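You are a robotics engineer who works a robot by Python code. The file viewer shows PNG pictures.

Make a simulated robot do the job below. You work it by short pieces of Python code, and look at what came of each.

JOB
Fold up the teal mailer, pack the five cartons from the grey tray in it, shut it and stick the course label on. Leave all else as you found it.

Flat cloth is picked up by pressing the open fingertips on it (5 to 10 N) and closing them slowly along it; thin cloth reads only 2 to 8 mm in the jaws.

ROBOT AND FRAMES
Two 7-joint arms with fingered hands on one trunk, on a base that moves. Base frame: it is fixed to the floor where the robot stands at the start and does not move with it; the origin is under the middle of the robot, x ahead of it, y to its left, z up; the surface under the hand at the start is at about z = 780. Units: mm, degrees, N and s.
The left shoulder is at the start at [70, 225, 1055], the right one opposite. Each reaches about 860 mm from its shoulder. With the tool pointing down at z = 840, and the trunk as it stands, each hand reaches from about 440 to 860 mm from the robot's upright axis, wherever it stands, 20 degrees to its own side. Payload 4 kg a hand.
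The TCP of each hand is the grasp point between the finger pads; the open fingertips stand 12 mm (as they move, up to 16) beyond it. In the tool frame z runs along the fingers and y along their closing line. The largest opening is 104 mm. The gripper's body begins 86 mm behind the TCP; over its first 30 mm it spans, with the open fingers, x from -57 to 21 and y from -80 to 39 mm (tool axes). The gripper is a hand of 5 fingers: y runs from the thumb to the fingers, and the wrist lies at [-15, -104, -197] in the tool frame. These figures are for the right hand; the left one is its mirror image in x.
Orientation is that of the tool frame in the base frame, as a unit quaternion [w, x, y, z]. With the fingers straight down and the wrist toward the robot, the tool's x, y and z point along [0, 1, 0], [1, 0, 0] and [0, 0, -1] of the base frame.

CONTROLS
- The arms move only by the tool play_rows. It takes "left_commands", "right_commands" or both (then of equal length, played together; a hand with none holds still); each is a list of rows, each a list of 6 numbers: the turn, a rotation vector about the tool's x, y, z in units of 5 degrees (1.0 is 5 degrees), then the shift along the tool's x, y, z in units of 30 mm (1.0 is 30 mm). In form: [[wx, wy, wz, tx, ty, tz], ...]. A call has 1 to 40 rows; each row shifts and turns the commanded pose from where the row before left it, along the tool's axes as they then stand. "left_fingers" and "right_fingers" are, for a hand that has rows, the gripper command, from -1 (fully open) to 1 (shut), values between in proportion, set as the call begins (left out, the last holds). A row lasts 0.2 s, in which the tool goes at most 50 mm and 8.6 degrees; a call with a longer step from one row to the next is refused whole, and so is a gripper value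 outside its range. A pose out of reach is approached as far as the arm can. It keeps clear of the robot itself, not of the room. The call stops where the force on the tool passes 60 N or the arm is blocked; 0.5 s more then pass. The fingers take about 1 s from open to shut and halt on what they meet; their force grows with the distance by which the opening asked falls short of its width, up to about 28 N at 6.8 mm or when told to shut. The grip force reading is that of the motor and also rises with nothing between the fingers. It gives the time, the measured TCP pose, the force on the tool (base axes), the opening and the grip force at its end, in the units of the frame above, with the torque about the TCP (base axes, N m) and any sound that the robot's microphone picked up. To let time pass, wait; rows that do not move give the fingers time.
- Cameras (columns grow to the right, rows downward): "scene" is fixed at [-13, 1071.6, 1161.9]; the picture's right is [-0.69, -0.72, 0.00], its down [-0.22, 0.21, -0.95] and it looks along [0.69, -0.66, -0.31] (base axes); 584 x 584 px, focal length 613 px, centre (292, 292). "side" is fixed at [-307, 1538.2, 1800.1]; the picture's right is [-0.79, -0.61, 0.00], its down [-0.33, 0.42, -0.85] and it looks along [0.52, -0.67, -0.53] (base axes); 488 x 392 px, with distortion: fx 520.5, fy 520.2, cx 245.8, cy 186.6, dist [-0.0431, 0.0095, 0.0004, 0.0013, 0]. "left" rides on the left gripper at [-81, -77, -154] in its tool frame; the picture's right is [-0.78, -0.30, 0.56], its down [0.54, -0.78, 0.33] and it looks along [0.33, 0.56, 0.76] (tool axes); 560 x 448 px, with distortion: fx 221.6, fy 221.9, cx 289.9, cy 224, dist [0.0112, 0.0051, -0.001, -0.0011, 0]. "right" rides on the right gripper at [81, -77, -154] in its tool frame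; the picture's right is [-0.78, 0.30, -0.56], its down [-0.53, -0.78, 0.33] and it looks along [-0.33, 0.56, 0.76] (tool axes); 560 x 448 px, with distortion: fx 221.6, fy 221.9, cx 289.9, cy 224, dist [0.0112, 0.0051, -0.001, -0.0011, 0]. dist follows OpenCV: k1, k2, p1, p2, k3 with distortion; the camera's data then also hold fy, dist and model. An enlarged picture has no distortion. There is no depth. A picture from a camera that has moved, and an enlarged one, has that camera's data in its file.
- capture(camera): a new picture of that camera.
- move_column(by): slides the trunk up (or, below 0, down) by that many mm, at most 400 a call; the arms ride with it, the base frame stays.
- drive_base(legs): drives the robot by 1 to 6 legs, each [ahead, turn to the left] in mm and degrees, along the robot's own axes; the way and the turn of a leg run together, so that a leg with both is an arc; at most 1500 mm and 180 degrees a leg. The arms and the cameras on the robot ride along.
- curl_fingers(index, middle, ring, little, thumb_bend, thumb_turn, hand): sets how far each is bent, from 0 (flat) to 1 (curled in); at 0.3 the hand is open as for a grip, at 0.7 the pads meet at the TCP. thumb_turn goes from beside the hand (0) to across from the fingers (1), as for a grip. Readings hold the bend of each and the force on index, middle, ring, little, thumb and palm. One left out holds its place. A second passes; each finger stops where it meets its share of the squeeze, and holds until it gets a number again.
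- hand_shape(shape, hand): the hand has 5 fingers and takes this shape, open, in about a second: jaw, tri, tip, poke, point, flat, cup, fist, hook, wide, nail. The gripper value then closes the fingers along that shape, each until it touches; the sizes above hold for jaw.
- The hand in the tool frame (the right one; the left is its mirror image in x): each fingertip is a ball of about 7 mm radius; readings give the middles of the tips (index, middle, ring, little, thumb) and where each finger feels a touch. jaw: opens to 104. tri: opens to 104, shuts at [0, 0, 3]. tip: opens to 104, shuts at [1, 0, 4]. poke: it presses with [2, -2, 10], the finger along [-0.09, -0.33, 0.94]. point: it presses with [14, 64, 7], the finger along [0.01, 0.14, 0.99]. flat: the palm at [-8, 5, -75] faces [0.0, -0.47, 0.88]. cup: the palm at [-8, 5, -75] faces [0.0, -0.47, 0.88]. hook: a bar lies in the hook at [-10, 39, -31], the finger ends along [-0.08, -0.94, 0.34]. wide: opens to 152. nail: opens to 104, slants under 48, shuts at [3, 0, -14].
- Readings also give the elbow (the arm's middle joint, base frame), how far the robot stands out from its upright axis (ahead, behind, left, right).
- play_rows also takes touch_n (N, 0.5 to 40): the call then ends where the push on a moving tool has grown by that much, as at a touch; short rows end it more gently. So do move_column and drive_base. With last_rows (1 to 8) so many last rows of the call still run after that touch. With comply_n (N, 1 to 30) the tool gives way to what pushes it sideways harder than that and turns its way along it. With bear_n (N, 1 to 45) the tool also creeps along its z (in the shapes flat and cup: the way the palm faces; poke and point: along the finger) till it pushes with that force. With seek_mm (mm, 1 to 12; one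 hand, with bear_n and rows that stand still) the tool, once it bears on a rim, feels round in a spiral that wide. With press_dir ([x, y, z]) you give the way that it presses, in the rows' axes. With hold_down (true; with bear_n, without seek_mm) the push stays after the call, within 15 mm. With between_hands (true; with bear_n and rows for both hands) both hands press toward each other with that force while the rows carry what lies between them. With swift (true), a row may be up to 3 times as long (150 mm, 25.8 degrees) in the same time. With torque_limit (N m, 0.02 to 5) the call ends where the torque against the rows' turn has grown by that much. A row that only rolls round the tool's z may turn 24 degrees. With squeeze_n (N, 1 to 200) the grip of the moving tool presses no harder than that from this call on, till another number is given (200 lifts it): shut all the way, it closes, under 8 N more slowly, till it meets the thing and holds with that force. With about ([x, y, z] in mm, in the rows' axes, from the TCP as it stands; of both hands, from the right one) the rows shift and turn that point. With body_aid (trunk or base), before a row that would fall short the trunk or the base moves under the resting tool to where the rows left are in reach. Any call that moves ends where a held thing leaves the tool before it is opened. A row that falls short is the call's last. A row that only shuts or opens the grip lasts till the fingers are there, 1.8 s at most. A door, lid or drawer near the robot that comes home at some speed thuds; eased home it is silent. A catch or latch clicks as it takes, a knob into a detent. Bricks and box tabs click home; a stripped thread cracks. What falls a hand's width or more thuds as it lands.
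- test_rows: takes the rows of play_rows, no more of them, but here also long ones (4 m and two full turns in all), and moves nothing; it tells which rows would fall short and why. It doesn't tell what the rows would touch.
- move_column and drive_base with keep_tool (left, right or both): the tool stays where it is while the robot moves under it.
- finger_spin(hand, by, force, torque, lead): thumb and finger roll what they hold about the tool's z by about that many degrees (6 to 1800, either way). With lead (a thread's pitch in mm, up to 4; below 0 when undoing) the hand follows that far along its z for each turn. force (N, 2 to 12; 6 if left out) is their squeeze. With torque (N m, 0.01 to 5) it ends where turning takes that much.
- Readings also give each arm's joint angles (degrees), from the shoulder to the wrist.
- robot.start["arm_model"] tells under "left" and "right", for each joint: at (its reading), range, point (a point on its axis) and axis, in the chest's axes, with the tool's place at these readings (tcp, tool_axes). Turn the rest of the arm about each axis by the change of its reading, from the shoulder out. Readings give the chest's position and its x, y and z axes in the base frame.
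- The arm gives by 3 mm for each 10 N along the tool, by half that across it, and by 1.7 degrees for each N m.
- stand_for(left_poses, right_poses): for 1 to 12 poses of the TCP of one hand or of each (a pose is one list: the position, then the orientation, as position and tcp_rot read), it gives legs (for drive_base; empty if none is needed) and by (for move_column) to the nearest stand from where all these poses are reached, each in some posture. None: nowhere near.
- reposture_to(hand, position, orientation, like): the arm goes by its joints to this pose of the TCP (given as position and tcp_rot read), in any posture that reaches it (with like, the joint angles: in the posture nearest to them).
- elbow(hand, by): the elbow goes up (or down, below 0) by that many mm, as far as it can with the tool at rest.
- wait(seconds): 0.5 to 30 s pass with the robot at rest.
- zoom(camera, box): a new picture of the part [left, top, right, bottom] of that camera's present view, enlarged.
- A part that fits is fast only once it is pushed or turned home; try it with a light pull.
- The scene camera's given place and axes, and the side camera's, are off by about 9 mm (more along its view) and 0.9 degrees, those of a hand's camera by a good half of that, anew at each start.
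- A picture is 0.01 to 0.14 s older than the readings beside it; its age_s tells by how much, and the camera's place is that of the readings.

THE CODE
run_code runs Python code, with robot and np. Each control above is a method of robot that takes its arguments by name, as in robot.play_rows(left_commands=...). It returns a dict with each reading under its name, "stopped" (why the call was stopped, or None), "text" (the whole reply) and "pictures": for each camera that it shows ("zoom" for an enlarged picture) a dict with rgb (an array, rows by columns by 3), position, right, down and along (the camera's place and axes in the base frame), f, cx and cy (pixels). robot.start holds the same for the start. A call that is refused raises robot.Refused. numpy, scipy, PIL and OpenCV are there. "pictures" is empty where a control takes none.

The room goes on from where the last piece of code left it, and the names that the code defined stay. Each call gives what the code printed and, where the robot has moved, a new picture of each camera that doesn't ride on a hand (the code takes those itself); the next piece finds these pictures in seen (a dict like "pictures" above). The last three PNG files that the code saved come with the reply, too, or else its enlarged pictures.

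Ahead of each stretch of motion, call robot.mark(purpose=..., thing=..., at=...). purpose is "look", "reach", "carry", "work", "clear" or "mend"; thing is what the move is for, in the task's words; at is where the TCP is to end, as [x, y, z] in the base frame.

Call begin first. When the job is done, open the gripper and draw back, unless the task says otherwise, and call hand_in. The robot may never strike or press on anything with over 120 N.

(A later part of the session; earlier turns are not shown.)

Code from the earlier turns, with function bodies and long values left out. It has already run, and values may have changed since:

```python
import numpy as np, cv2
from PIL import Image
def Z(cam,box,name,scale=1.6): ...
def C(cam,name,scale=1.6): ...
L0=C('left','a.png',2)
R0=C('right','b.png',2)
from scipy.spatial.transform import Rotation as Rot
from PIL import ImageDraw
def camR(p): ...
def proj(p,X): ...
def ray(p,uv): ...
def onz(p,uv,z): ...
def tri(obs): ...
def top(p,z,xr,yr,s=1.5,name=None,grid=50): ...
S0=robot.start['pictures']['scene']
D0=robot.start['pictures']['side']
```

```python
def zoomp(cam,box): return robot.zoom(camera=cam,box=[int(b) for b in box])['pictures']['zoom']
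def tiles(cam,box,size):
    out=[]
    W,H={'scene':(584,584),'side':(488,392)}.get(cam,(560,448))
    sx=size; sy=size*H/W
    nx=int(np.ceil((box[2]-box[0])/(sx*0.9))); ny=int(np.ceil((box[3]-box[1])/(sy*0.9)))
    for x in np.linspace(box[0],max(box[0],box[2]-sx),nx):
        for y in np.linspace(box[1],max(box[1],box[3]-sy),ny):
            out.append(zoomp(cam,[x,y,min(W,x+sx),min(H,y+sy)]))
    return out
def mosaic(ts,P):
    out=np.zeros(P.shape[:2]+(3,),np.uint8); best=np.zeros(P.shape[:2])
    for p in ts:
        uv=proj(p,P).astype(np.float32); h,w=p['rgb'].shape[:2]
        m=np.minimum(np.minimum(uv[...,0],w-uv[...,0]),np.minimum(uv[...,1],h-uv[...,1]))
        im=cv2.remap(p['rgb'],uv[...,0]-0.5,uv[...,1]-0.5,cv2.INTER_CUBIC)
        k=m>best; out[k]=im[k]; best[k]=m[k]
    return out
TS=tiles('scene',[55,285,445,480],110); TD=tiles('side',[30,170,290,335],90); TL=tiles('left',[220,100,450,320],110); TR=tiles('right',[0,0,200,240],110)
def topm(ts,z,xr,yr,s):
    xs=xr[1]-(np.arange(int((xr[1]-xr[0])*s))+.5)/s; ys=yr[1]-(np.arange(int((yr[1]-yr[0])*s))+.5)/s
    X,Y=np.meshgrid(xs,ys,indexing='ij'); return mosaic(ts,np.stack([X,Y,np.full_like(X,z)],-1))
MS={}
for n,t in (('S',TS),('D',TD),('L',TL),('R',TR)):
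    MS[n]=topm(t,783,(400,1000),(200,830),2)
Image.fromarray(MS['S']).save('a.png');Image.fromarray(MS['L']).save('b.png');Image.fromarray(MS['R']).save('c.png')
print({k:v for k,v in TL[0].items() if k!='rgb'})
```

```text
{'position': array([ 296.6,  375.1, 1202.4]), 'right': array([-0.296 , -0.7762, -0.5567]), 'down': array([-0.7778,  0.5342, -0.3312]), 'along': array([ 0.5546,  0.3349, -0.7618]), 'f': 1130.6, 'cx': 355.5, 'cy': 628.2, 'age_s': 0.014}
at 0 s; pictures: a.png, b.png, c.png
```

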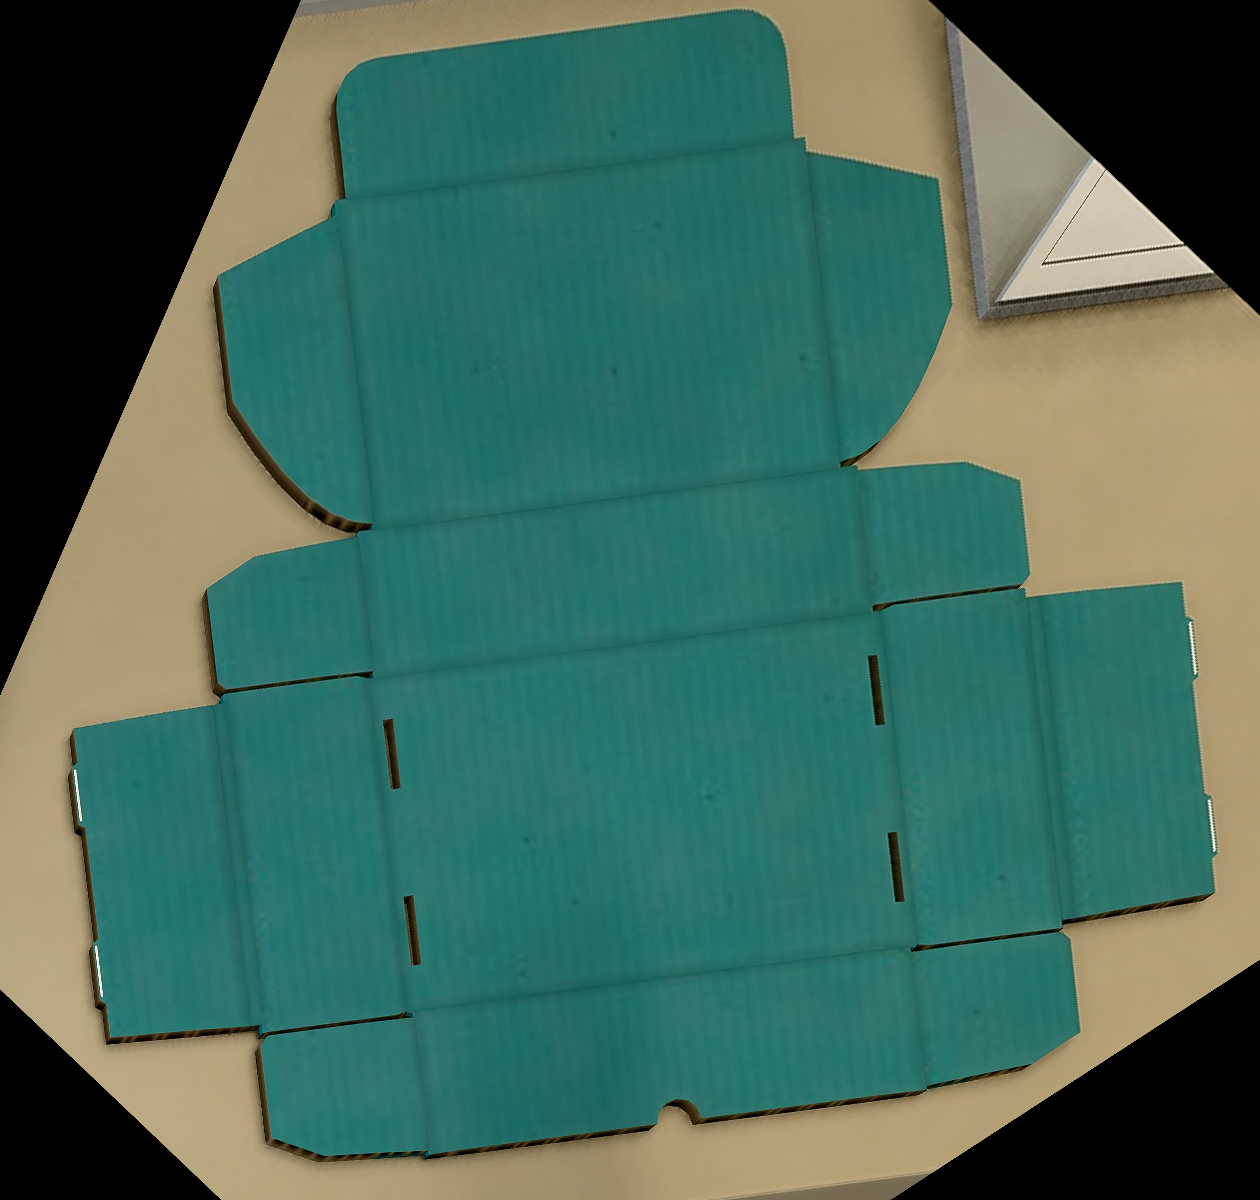

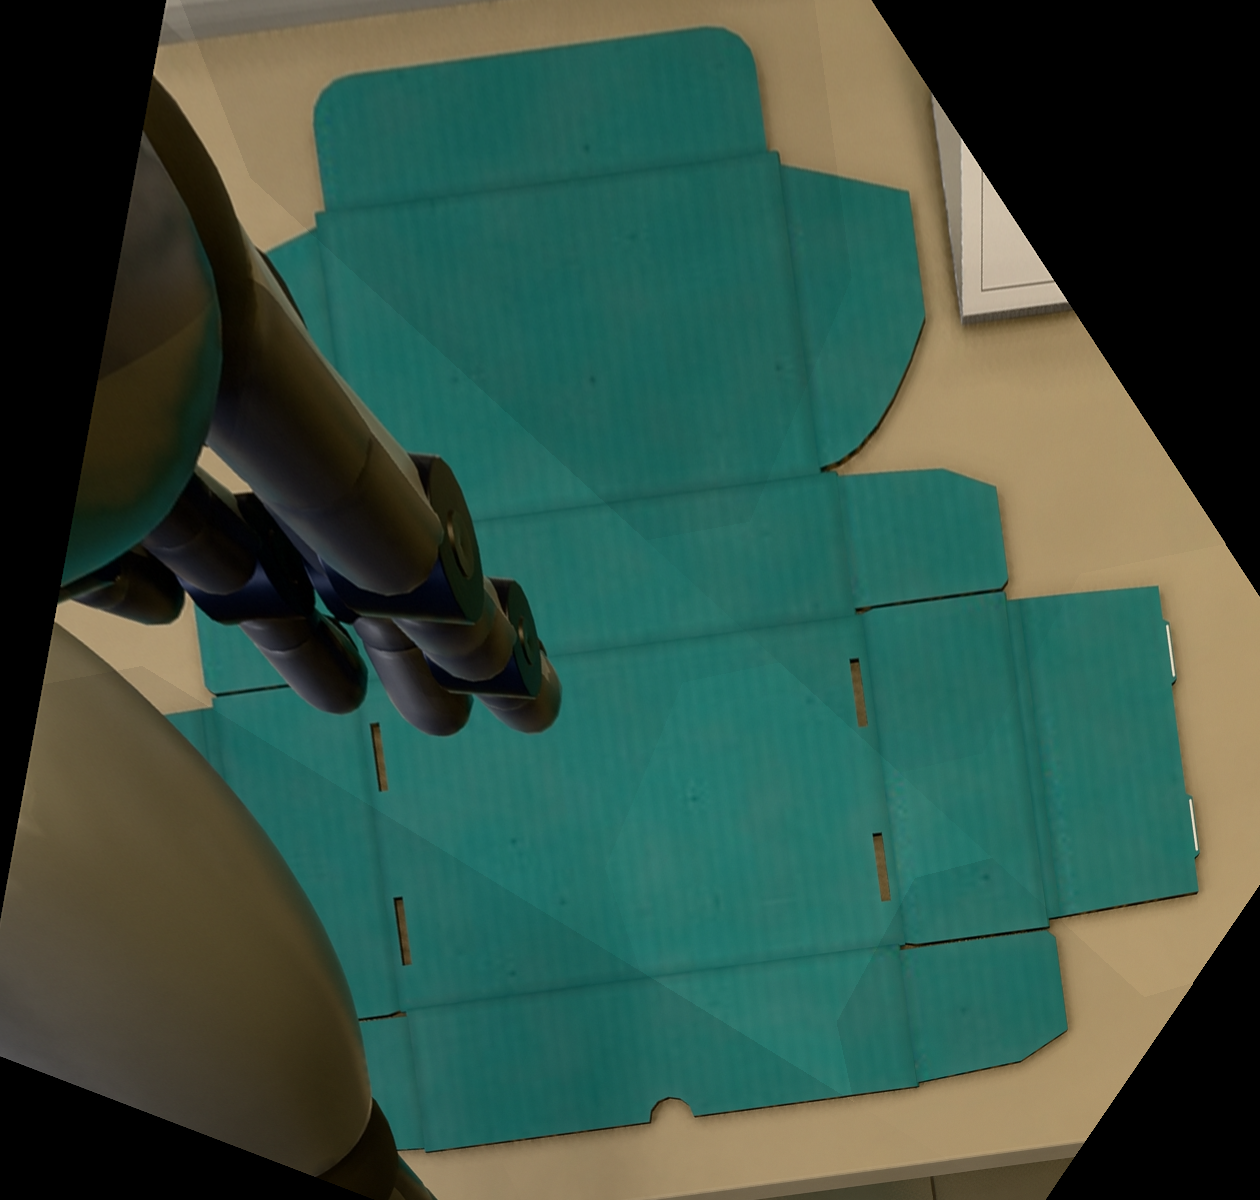

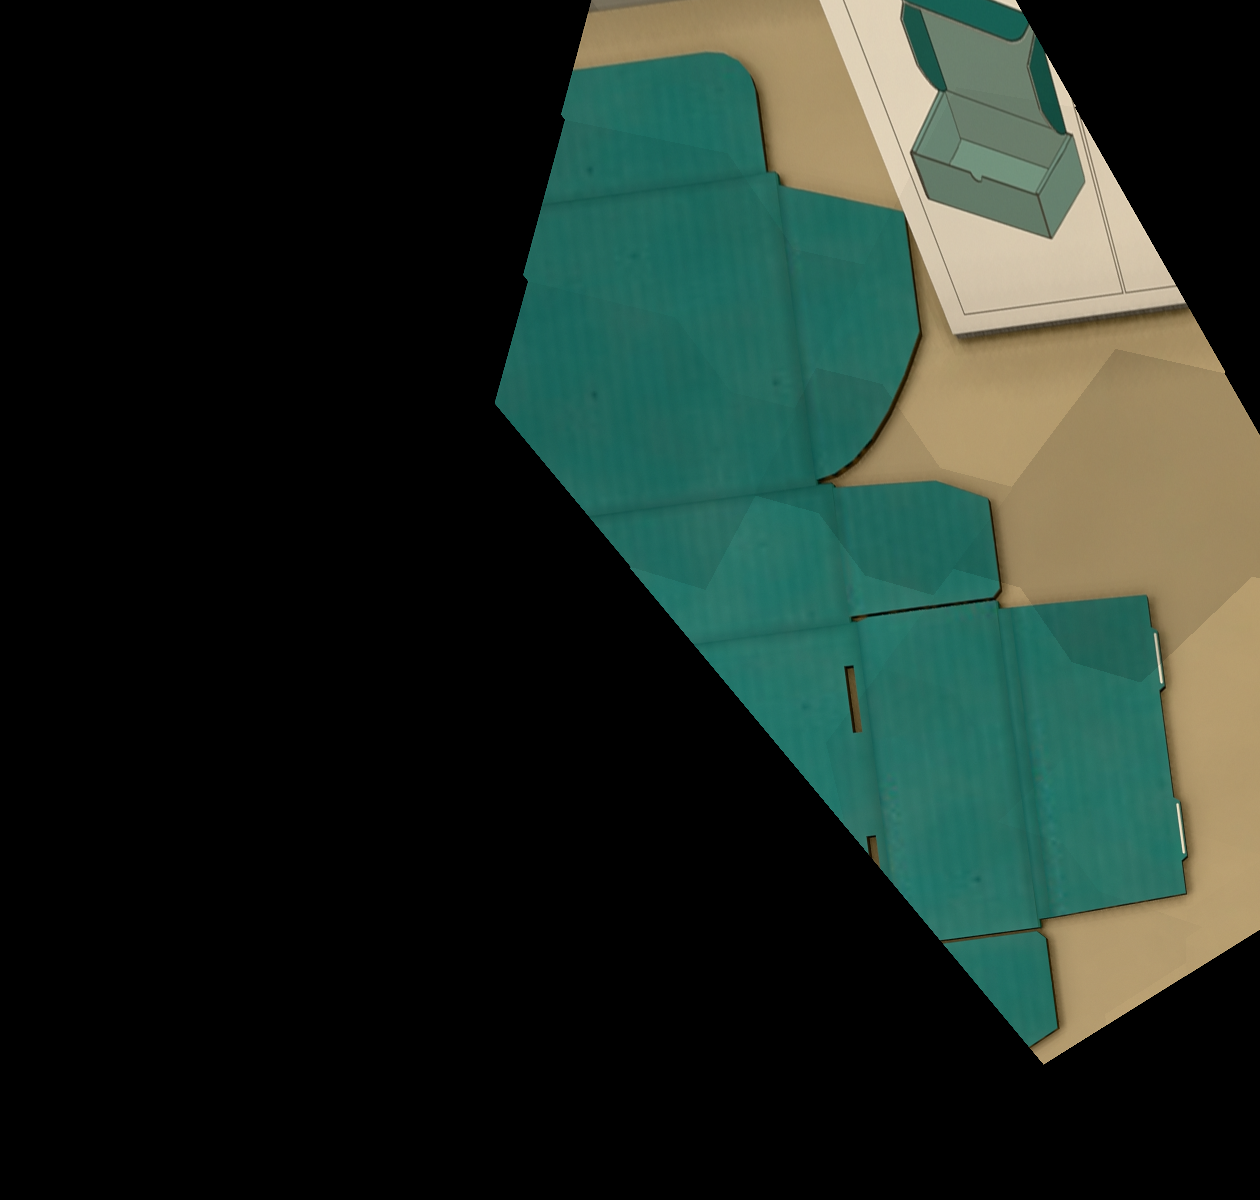

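```python
def qR(q): return Rot.from_quat([q[1],q[2],q[3],q[0]]).as_matrix()
def Rq(R):
    q=Rot.from_matrix(R).as_quat(); return [float(q[3]),float(q[0]),float(q[1]),float(q[2])]
def tipsW(r,h): return np.array(r[h+'_position'])+np.array(r[h+'_fingertips'])@qR(r[h+'_tcp_rot']).T
def overlay(p,pts,name=None,scale=1.6,r=7,col=(255,0,0)):
    im=Image.fromarray(p['rgb']); im=im.resize((int(im.width*scale),int(im.height*scale)),Image.LANCZOS); d=ImageDraw.Draw(im)
    for X in pts:
        u=proj(p,X)*scale; rr=r*p['f']*scale/np.dot(np.array(X)-p['position'],p['along'])
        d.ellipse([u[0]-rr,u[1]-rr,u[0]+rr,u[1]+rr],outline=col)
    if name: im.save(name)
    return im
Image.fromarray(MS['D']).save('a.png')
st=robot.start
tp=np.vstack([tipsW(st,'left'),tipsW(st,'right')])
zs=zoomp('scene',[380,110,570,230]); zd=zoomp('side',[245,80,355,195])
overlay(zs,tp,'b.png',2); overlay(zd,tp,'c.png',2.4)
```

```text
at 0 s; pictures: a.png, b.png, c.png
```

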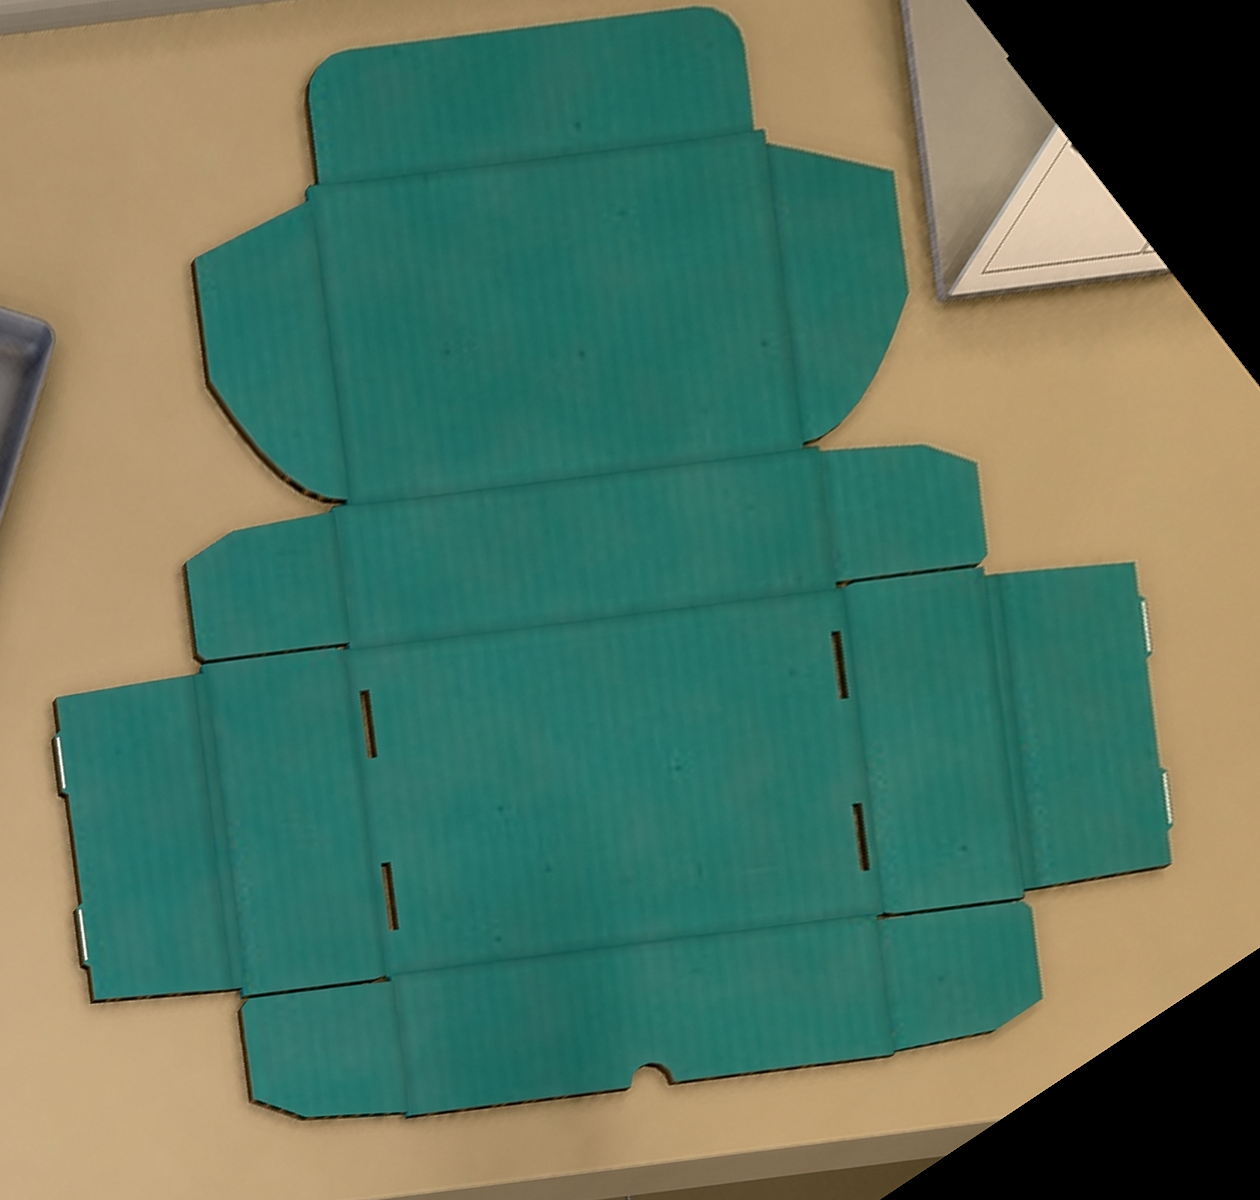

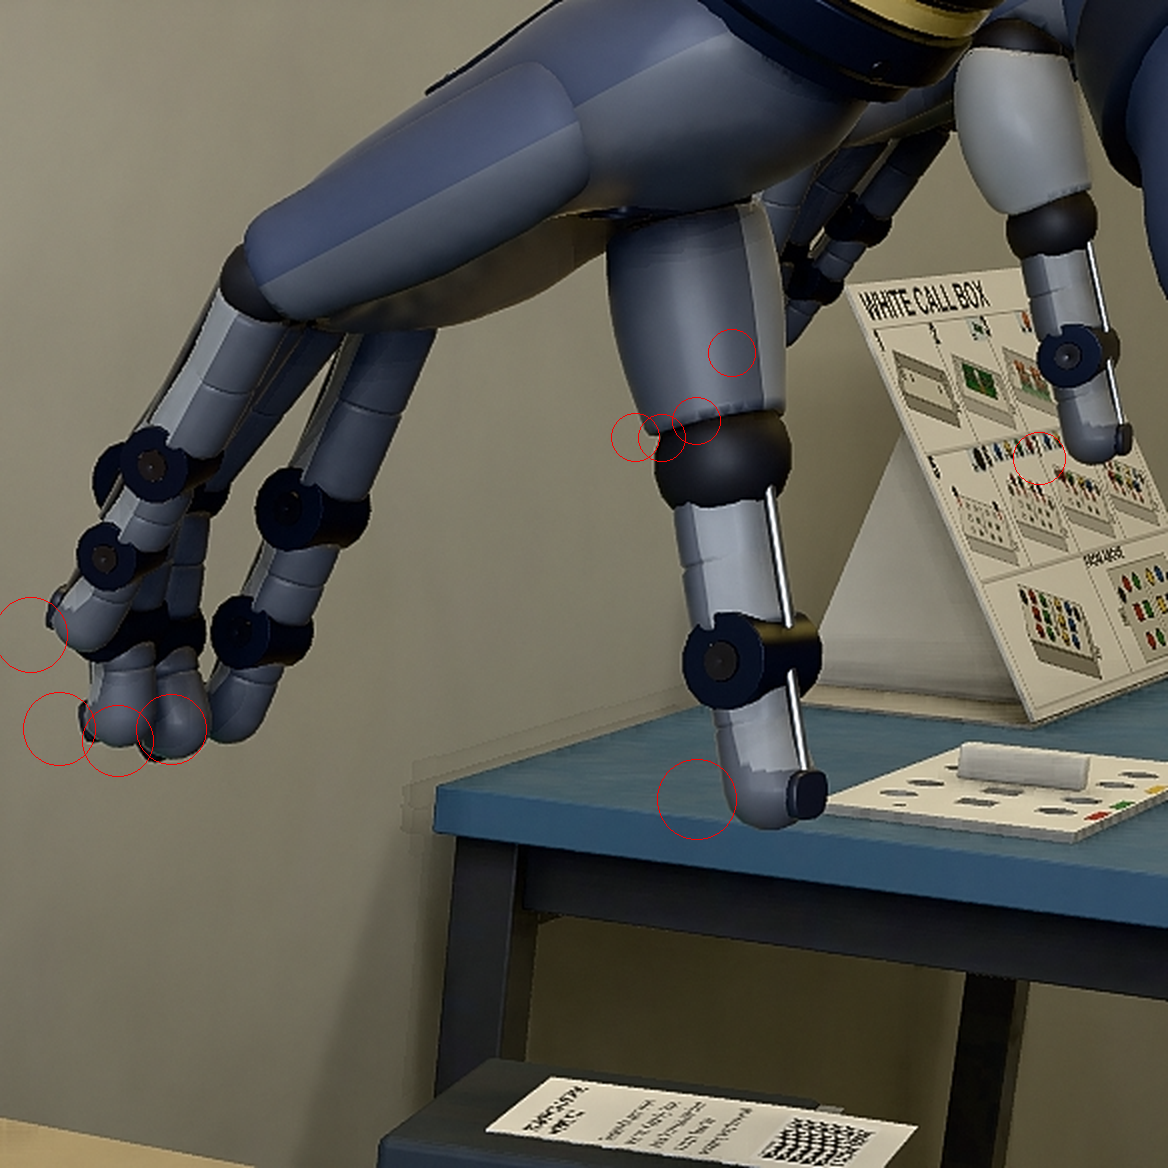

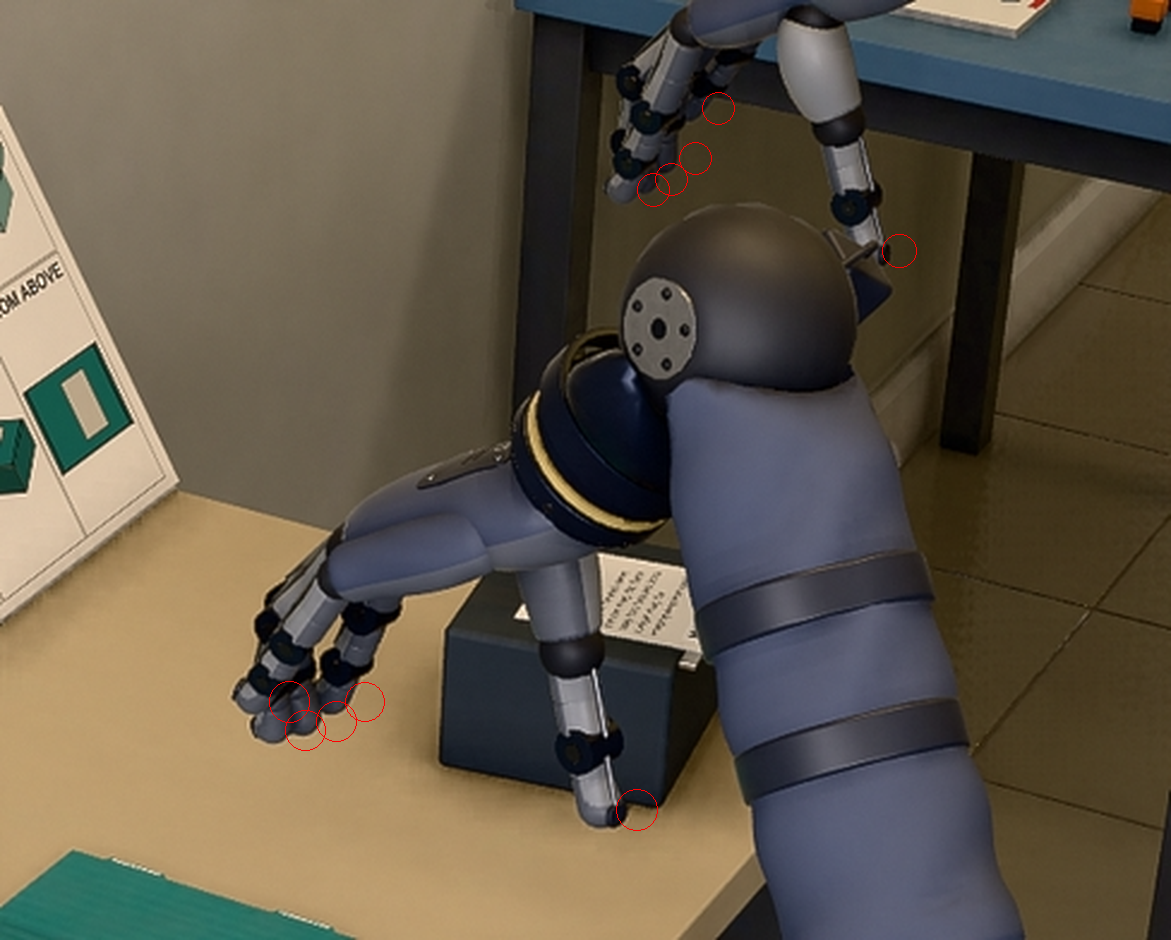

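```python
zl=zoomp('left',[190,170,400,380]); zr=zoomp('right',[200,170,410,380])
overlay(zl,tipsW(st,'left'),'a.png',2); overlay(zr,tipsW(st,'right'),'b.png',2)
print(zl['rgb'].shape)
```

```text
(445, 560, 3)
at 0 s; pictures: a.png, b.png
```

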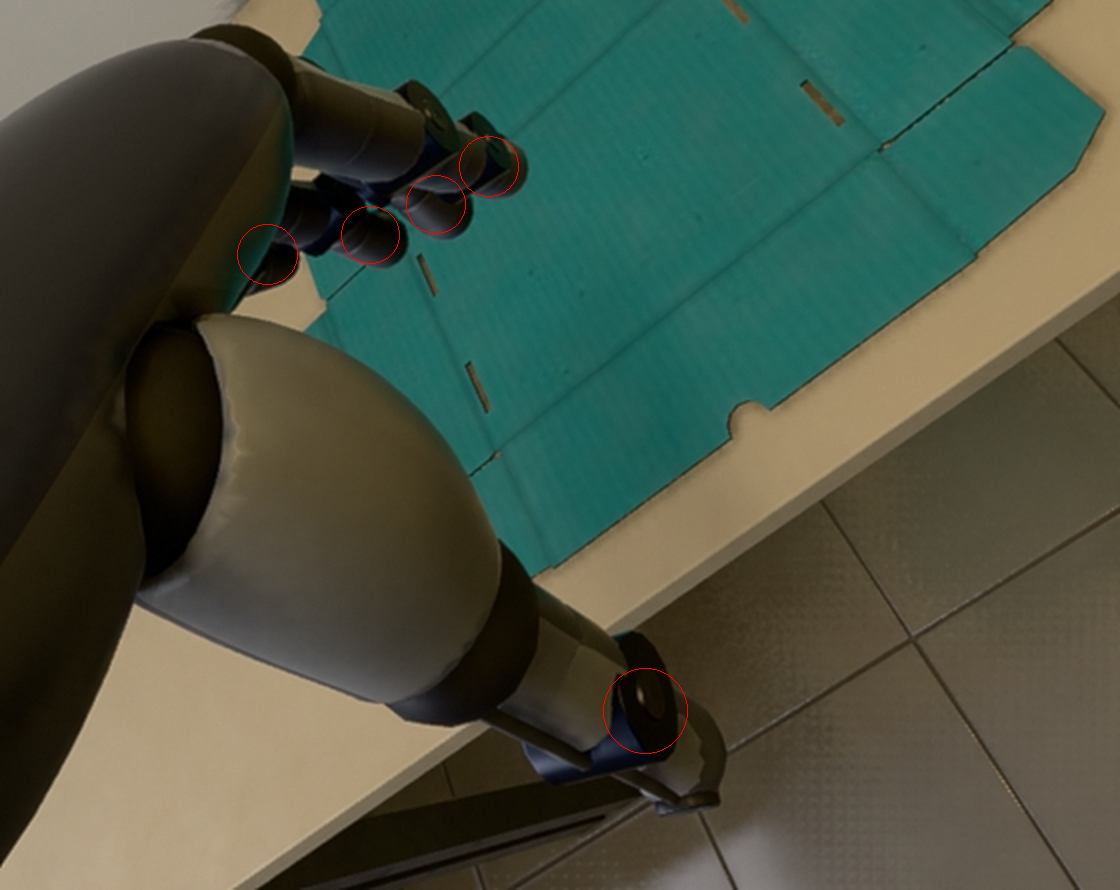

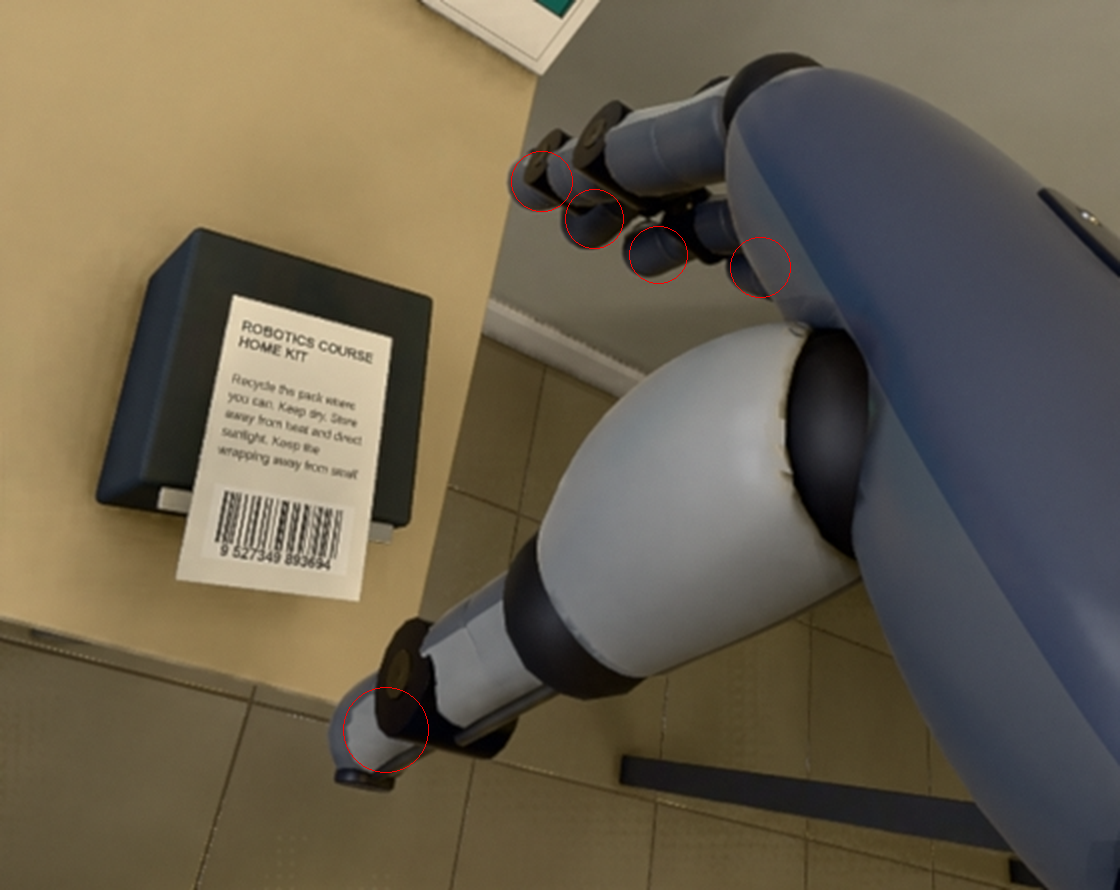

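```python
from scipy.optimize import least_squares
feat={
'A':dict(S=(1182,582),L=(1158,587),R=(1147,596),D=(1134,563)),
'B':dict(S=(1214,892),L=(1197,892),R=(1186,893),D=(1170,863)),
'C':dict(S=(938,179),L=(909,192),D=(893,171)),
'D':dict(S=(951,302),L=(925,320),R=(920,333),D=(907,292)),
'E':dict(S=(1020,481),L=(996,487),R=(989,498),D=(976,463)),
'F':dict(S=(1080,1031),L=(1067,1029),R=(1058,1028),D=(1041,997)),
's1':dict(S=(614,371),L=(592,380),R=(595,395),D=(582,354)),
's2':dict(S=(613,134),L=(586,148),R=(590,170),D=(578,126)),
's3':dict(S=(1002,878),L=(986,877),R=(978,879),D=(964,848)),
's4':dict(S=(526,841),L=(514,841),D=(500,808)),
's5':dict(S=(575,901),L=(563,901),D=(549,868)),
'Al':dict(S=(74,729),D=(57,698)),'Bl':dict(S=(110,1038),D=(93,998)),'Cl':dict(S=(219,276),D=(196,260)),
'G':dict(S=(805,138),L=(778,152),R=(777,173),D=(764,130)),
'H':dict(S=(427,1153),L=(426,1151),D=(406,1114))}
base={'S':S0,'D':D0,'L':L0,'R':R0}
def cdir(p,v): c=camR(p)@v; return c/np.linalg.norm(c)
obs=[] # (cam key, nominal pos, nominal R, dir in cam, point id or known X, sigma rad)
for k,o in feat.items():
    for c,uv in o.items():
        X=np.array([1000-uv[1]/2,830-uv[0]/2,783.]); p=base[c]
        obs.append((c,p['position'],camR(p),cdir(p,X-p['position']),k,0.5))
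tl,tr_=tipsW(st,'left'),tipsW(st,'right')
def addtip(c,p,uv,sc,X,s=1.0): obs.append((c,p['position'],camR(p),cdir(p,ray(p,np.array(uv)/sc)),np.array(X),s))
for i,uv in ((3,(88,620)),(2,(120,715)),(1,(175,725)),(0,(232,712)),(4,(762,790))): addtip('S',zs,uv,2,tl[i],1.3)
addtip('S',zs,(1092,436),2,tr_[4],1.3)
for i,uv in ((3,(252,696)),(2,(271,724)),(1,(301,716)),(0,(333,696)),(4,(599,806))): addtip('D',zd,uv,2.4,tl[i],1.3)
addtip('D',zd,(621,187),2.4,tr_[0],1.3)
for i,uv in ((0,(497,169)),(1,(443,208)),(2,(378,238)),(4,(680,752))): addtip('L',zl,uv,2,tl[i])
for i,uv in ((0,(538,181)),(1,(591,219)),(2,(652,249)),(4,(375,730))): addtip('R',zr,uv,2,tr_[i])
keys=list(feat); cams='SDLR'
def BA(obs,zprior=(783,5)):
    def res(v):
        out=[]; zt=v[24]
        for c,pos,R,d,k,s in obs:
            i=cams.index(c)*6; P=pos+R.T@v[i:i+3]; dw=R.T@Rot.from_rotvec(v[i+3:i+6]).apply(d)
            X=np.r_[v[25+2*keys.index(k):27+2*keys.index(k)],zt] if isinstance(k,str) else k
            out+=list(np.cross(X-P,dw)/s)
        for j,c in enumerate(cams):
            sp,sr=(6,.6) if c in 'SD' else (3.3,.35)
            out+=list(v[j*6:j*6+3]/sp)+list(v[j*6+3:j*6+6]/np.radians(sr))
        out.append((zt-zprior[0])/zprior[1]); return np.array(out)
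    v0=np.r_[np.zeros(24),783,np.array([[1000-feat[k]['S'][1]/2,830-feat[k]['S'][0]/2] for k in keys]).ravel()]
    s=least_squares(res,v0,x_scale='jac'); return s
sol=BA(obs); v=sol.x; cov=np.linalg.inv(sol.jac.T@sol.jac); sd=np.sqrt(np.diag(cov))
np.set_printoptions(precision=1,suppress=True,linewidth=160)
print('cost',sol.cost,len(sol.fun),'z',v[24],sd[24])
for j,c in enumerate(cams): print(c,v[j*6:j*6+3],np.round(np.degrees(v[j*6+3:j*6+6]),2).tolist())
for i,k in enumerate(keys): print(k,v[25+2*i:27+2*i],sd[25+2*i:27+2*i])
CAL={n:v[j*6:j*6+6].copy() for j,n in enumerate(['scene','side','left','right'])}
def fix(p,cam):
    q=dict(p); R=camR(p); c=CAL[cam]; q['position']=p['position']+R.T@c[:3]
    Rn=(R.T@Rot.from_rotvec(c[3:]).as_matrix()).T; q['right'],q['down'],q['along']=Rn; return q
```

```text
cost 29.43945723518675 247 z 782.1300235187323 0.8691032299370145
S [-9.4 -4.3  9.6] [-0.54, 0.08, -0.28]
D [ 4.4  2.3 -5.7] [-0.0, 0.32, -0.31]
L [-3.6 -1.8  8.2] [-0.19, 0.18, 0.32]
R [1.4 0.7 0.1] [0.12, -0.02, 0.23]
A [704.9 256.6] [1.2 0.9]
B [555.3 237.4] [0.9 0.8]
C [899.  378.8] [1.8 1.1]
D [838.6 371.5] [1.5 1. ]
E [754.4 336.2] [1.3 0.9]
F [487.9 301.9] [0.8 0.8]
s1 [807.6 535.2] [1.5 1.1]
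s2 [921.  537.5] [1.8 1.2]
s3 [562.6 341.6] [0.9 0.8]
s4 [581.6 575.1] [1.  0.9]
s5 [551.9 550.8] [0.9 0.8]
Al [636.2 797.7] [1.4 1.3]
Bl [486.6 778.9] [1.1 1.2]
Cl [853.8 728.6] [1.9 1.4]
G [919.3 443.4] [1.8 1.1]
H [429.4 621.1] [0.8 0.9]
at 0 s; pictures: none, as the robot has not moved
```

```python
P_={k:v[25+2*i:27+2*i] for i,k in enumerate(keys)}
O2=(P_['A']+P_['B']+P_['Al']+P_['Bl'])/4
ev=(P_['Al']+P_['Bl']-P_['A']-P_['B']); ev/=np.linalg.norm(ev); TH=np.arctan2(-ev[0],ev[1]); print(O2,np.degrees(TH))
ZT=779.5
RB=Rot.from_euler('z',TH).as_matrix(); OB=np.r_[O2,ZT]
def W(p): return OB+np.asarray(p,float)@RB.T      # table frame -> world
def B(p): return (np.asarray(p,float)-OB)@RB
def topB(ts,z,ur,vr,s,name=None,grid=50):
    us=ur[1]-(np.arange(int((ur[1]-ur[0])*s))+.5)/s; vs=vr[1]-(np.arange(int((vr[1]-vr[0])*s))+.5)/s
    U,V=np.meshgrid(us,vs,indexing='ij'); I=Image.fromarray(mosaic(ts,W(np.stack([U,V,np.full_like(U,z)],-1)))); d=ImageDraw.Draw(I,'RGBA')
    if grid:
      for x in range(int(np.ceil(ur[0]/grid))*grid,int(ur[1])+1,grid):
        d.line([(0,(ur[1]-x)*s),(I.width,(ur[1]-x)*s)],fill=(255,255,255,60)); d.text((2,(ur[1]-x)*s),str(x),fill=(255,0,0))
      for y in range(int(np.ceil(vr[0]/grid))*grid,int(vr[1])+1,grid):
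        d.line([((vr[1]-y)*s,0),((vr[1]-y)*s,I.height)],fill=(255,255,255,60)); d.text(((vr[1]-y)*s+2,2),str(y),fill=(255,0,0))
    if name: I.save(name)
    return I
topB([fix(t,'side') for t in TD],2.7,(-220,430),(-300,300),2,'a.png')
topB([fix(D0,'side')],0,(-300,500),(-750,750),0.9,'b.png',100)
zc=fix(zoomp('side',[50,240,135,325]),'side'); Image.fromarray(zc['rgb']).resize((zc['rgb'].shape[1]*3,zc['rgb'].shape[0]*3),Image.LANCZOS).save('c.png')
```

```text
[595.8 517.6] 7.231483303245038
at 0 s; pictures: a.png, b.png, c.png
```

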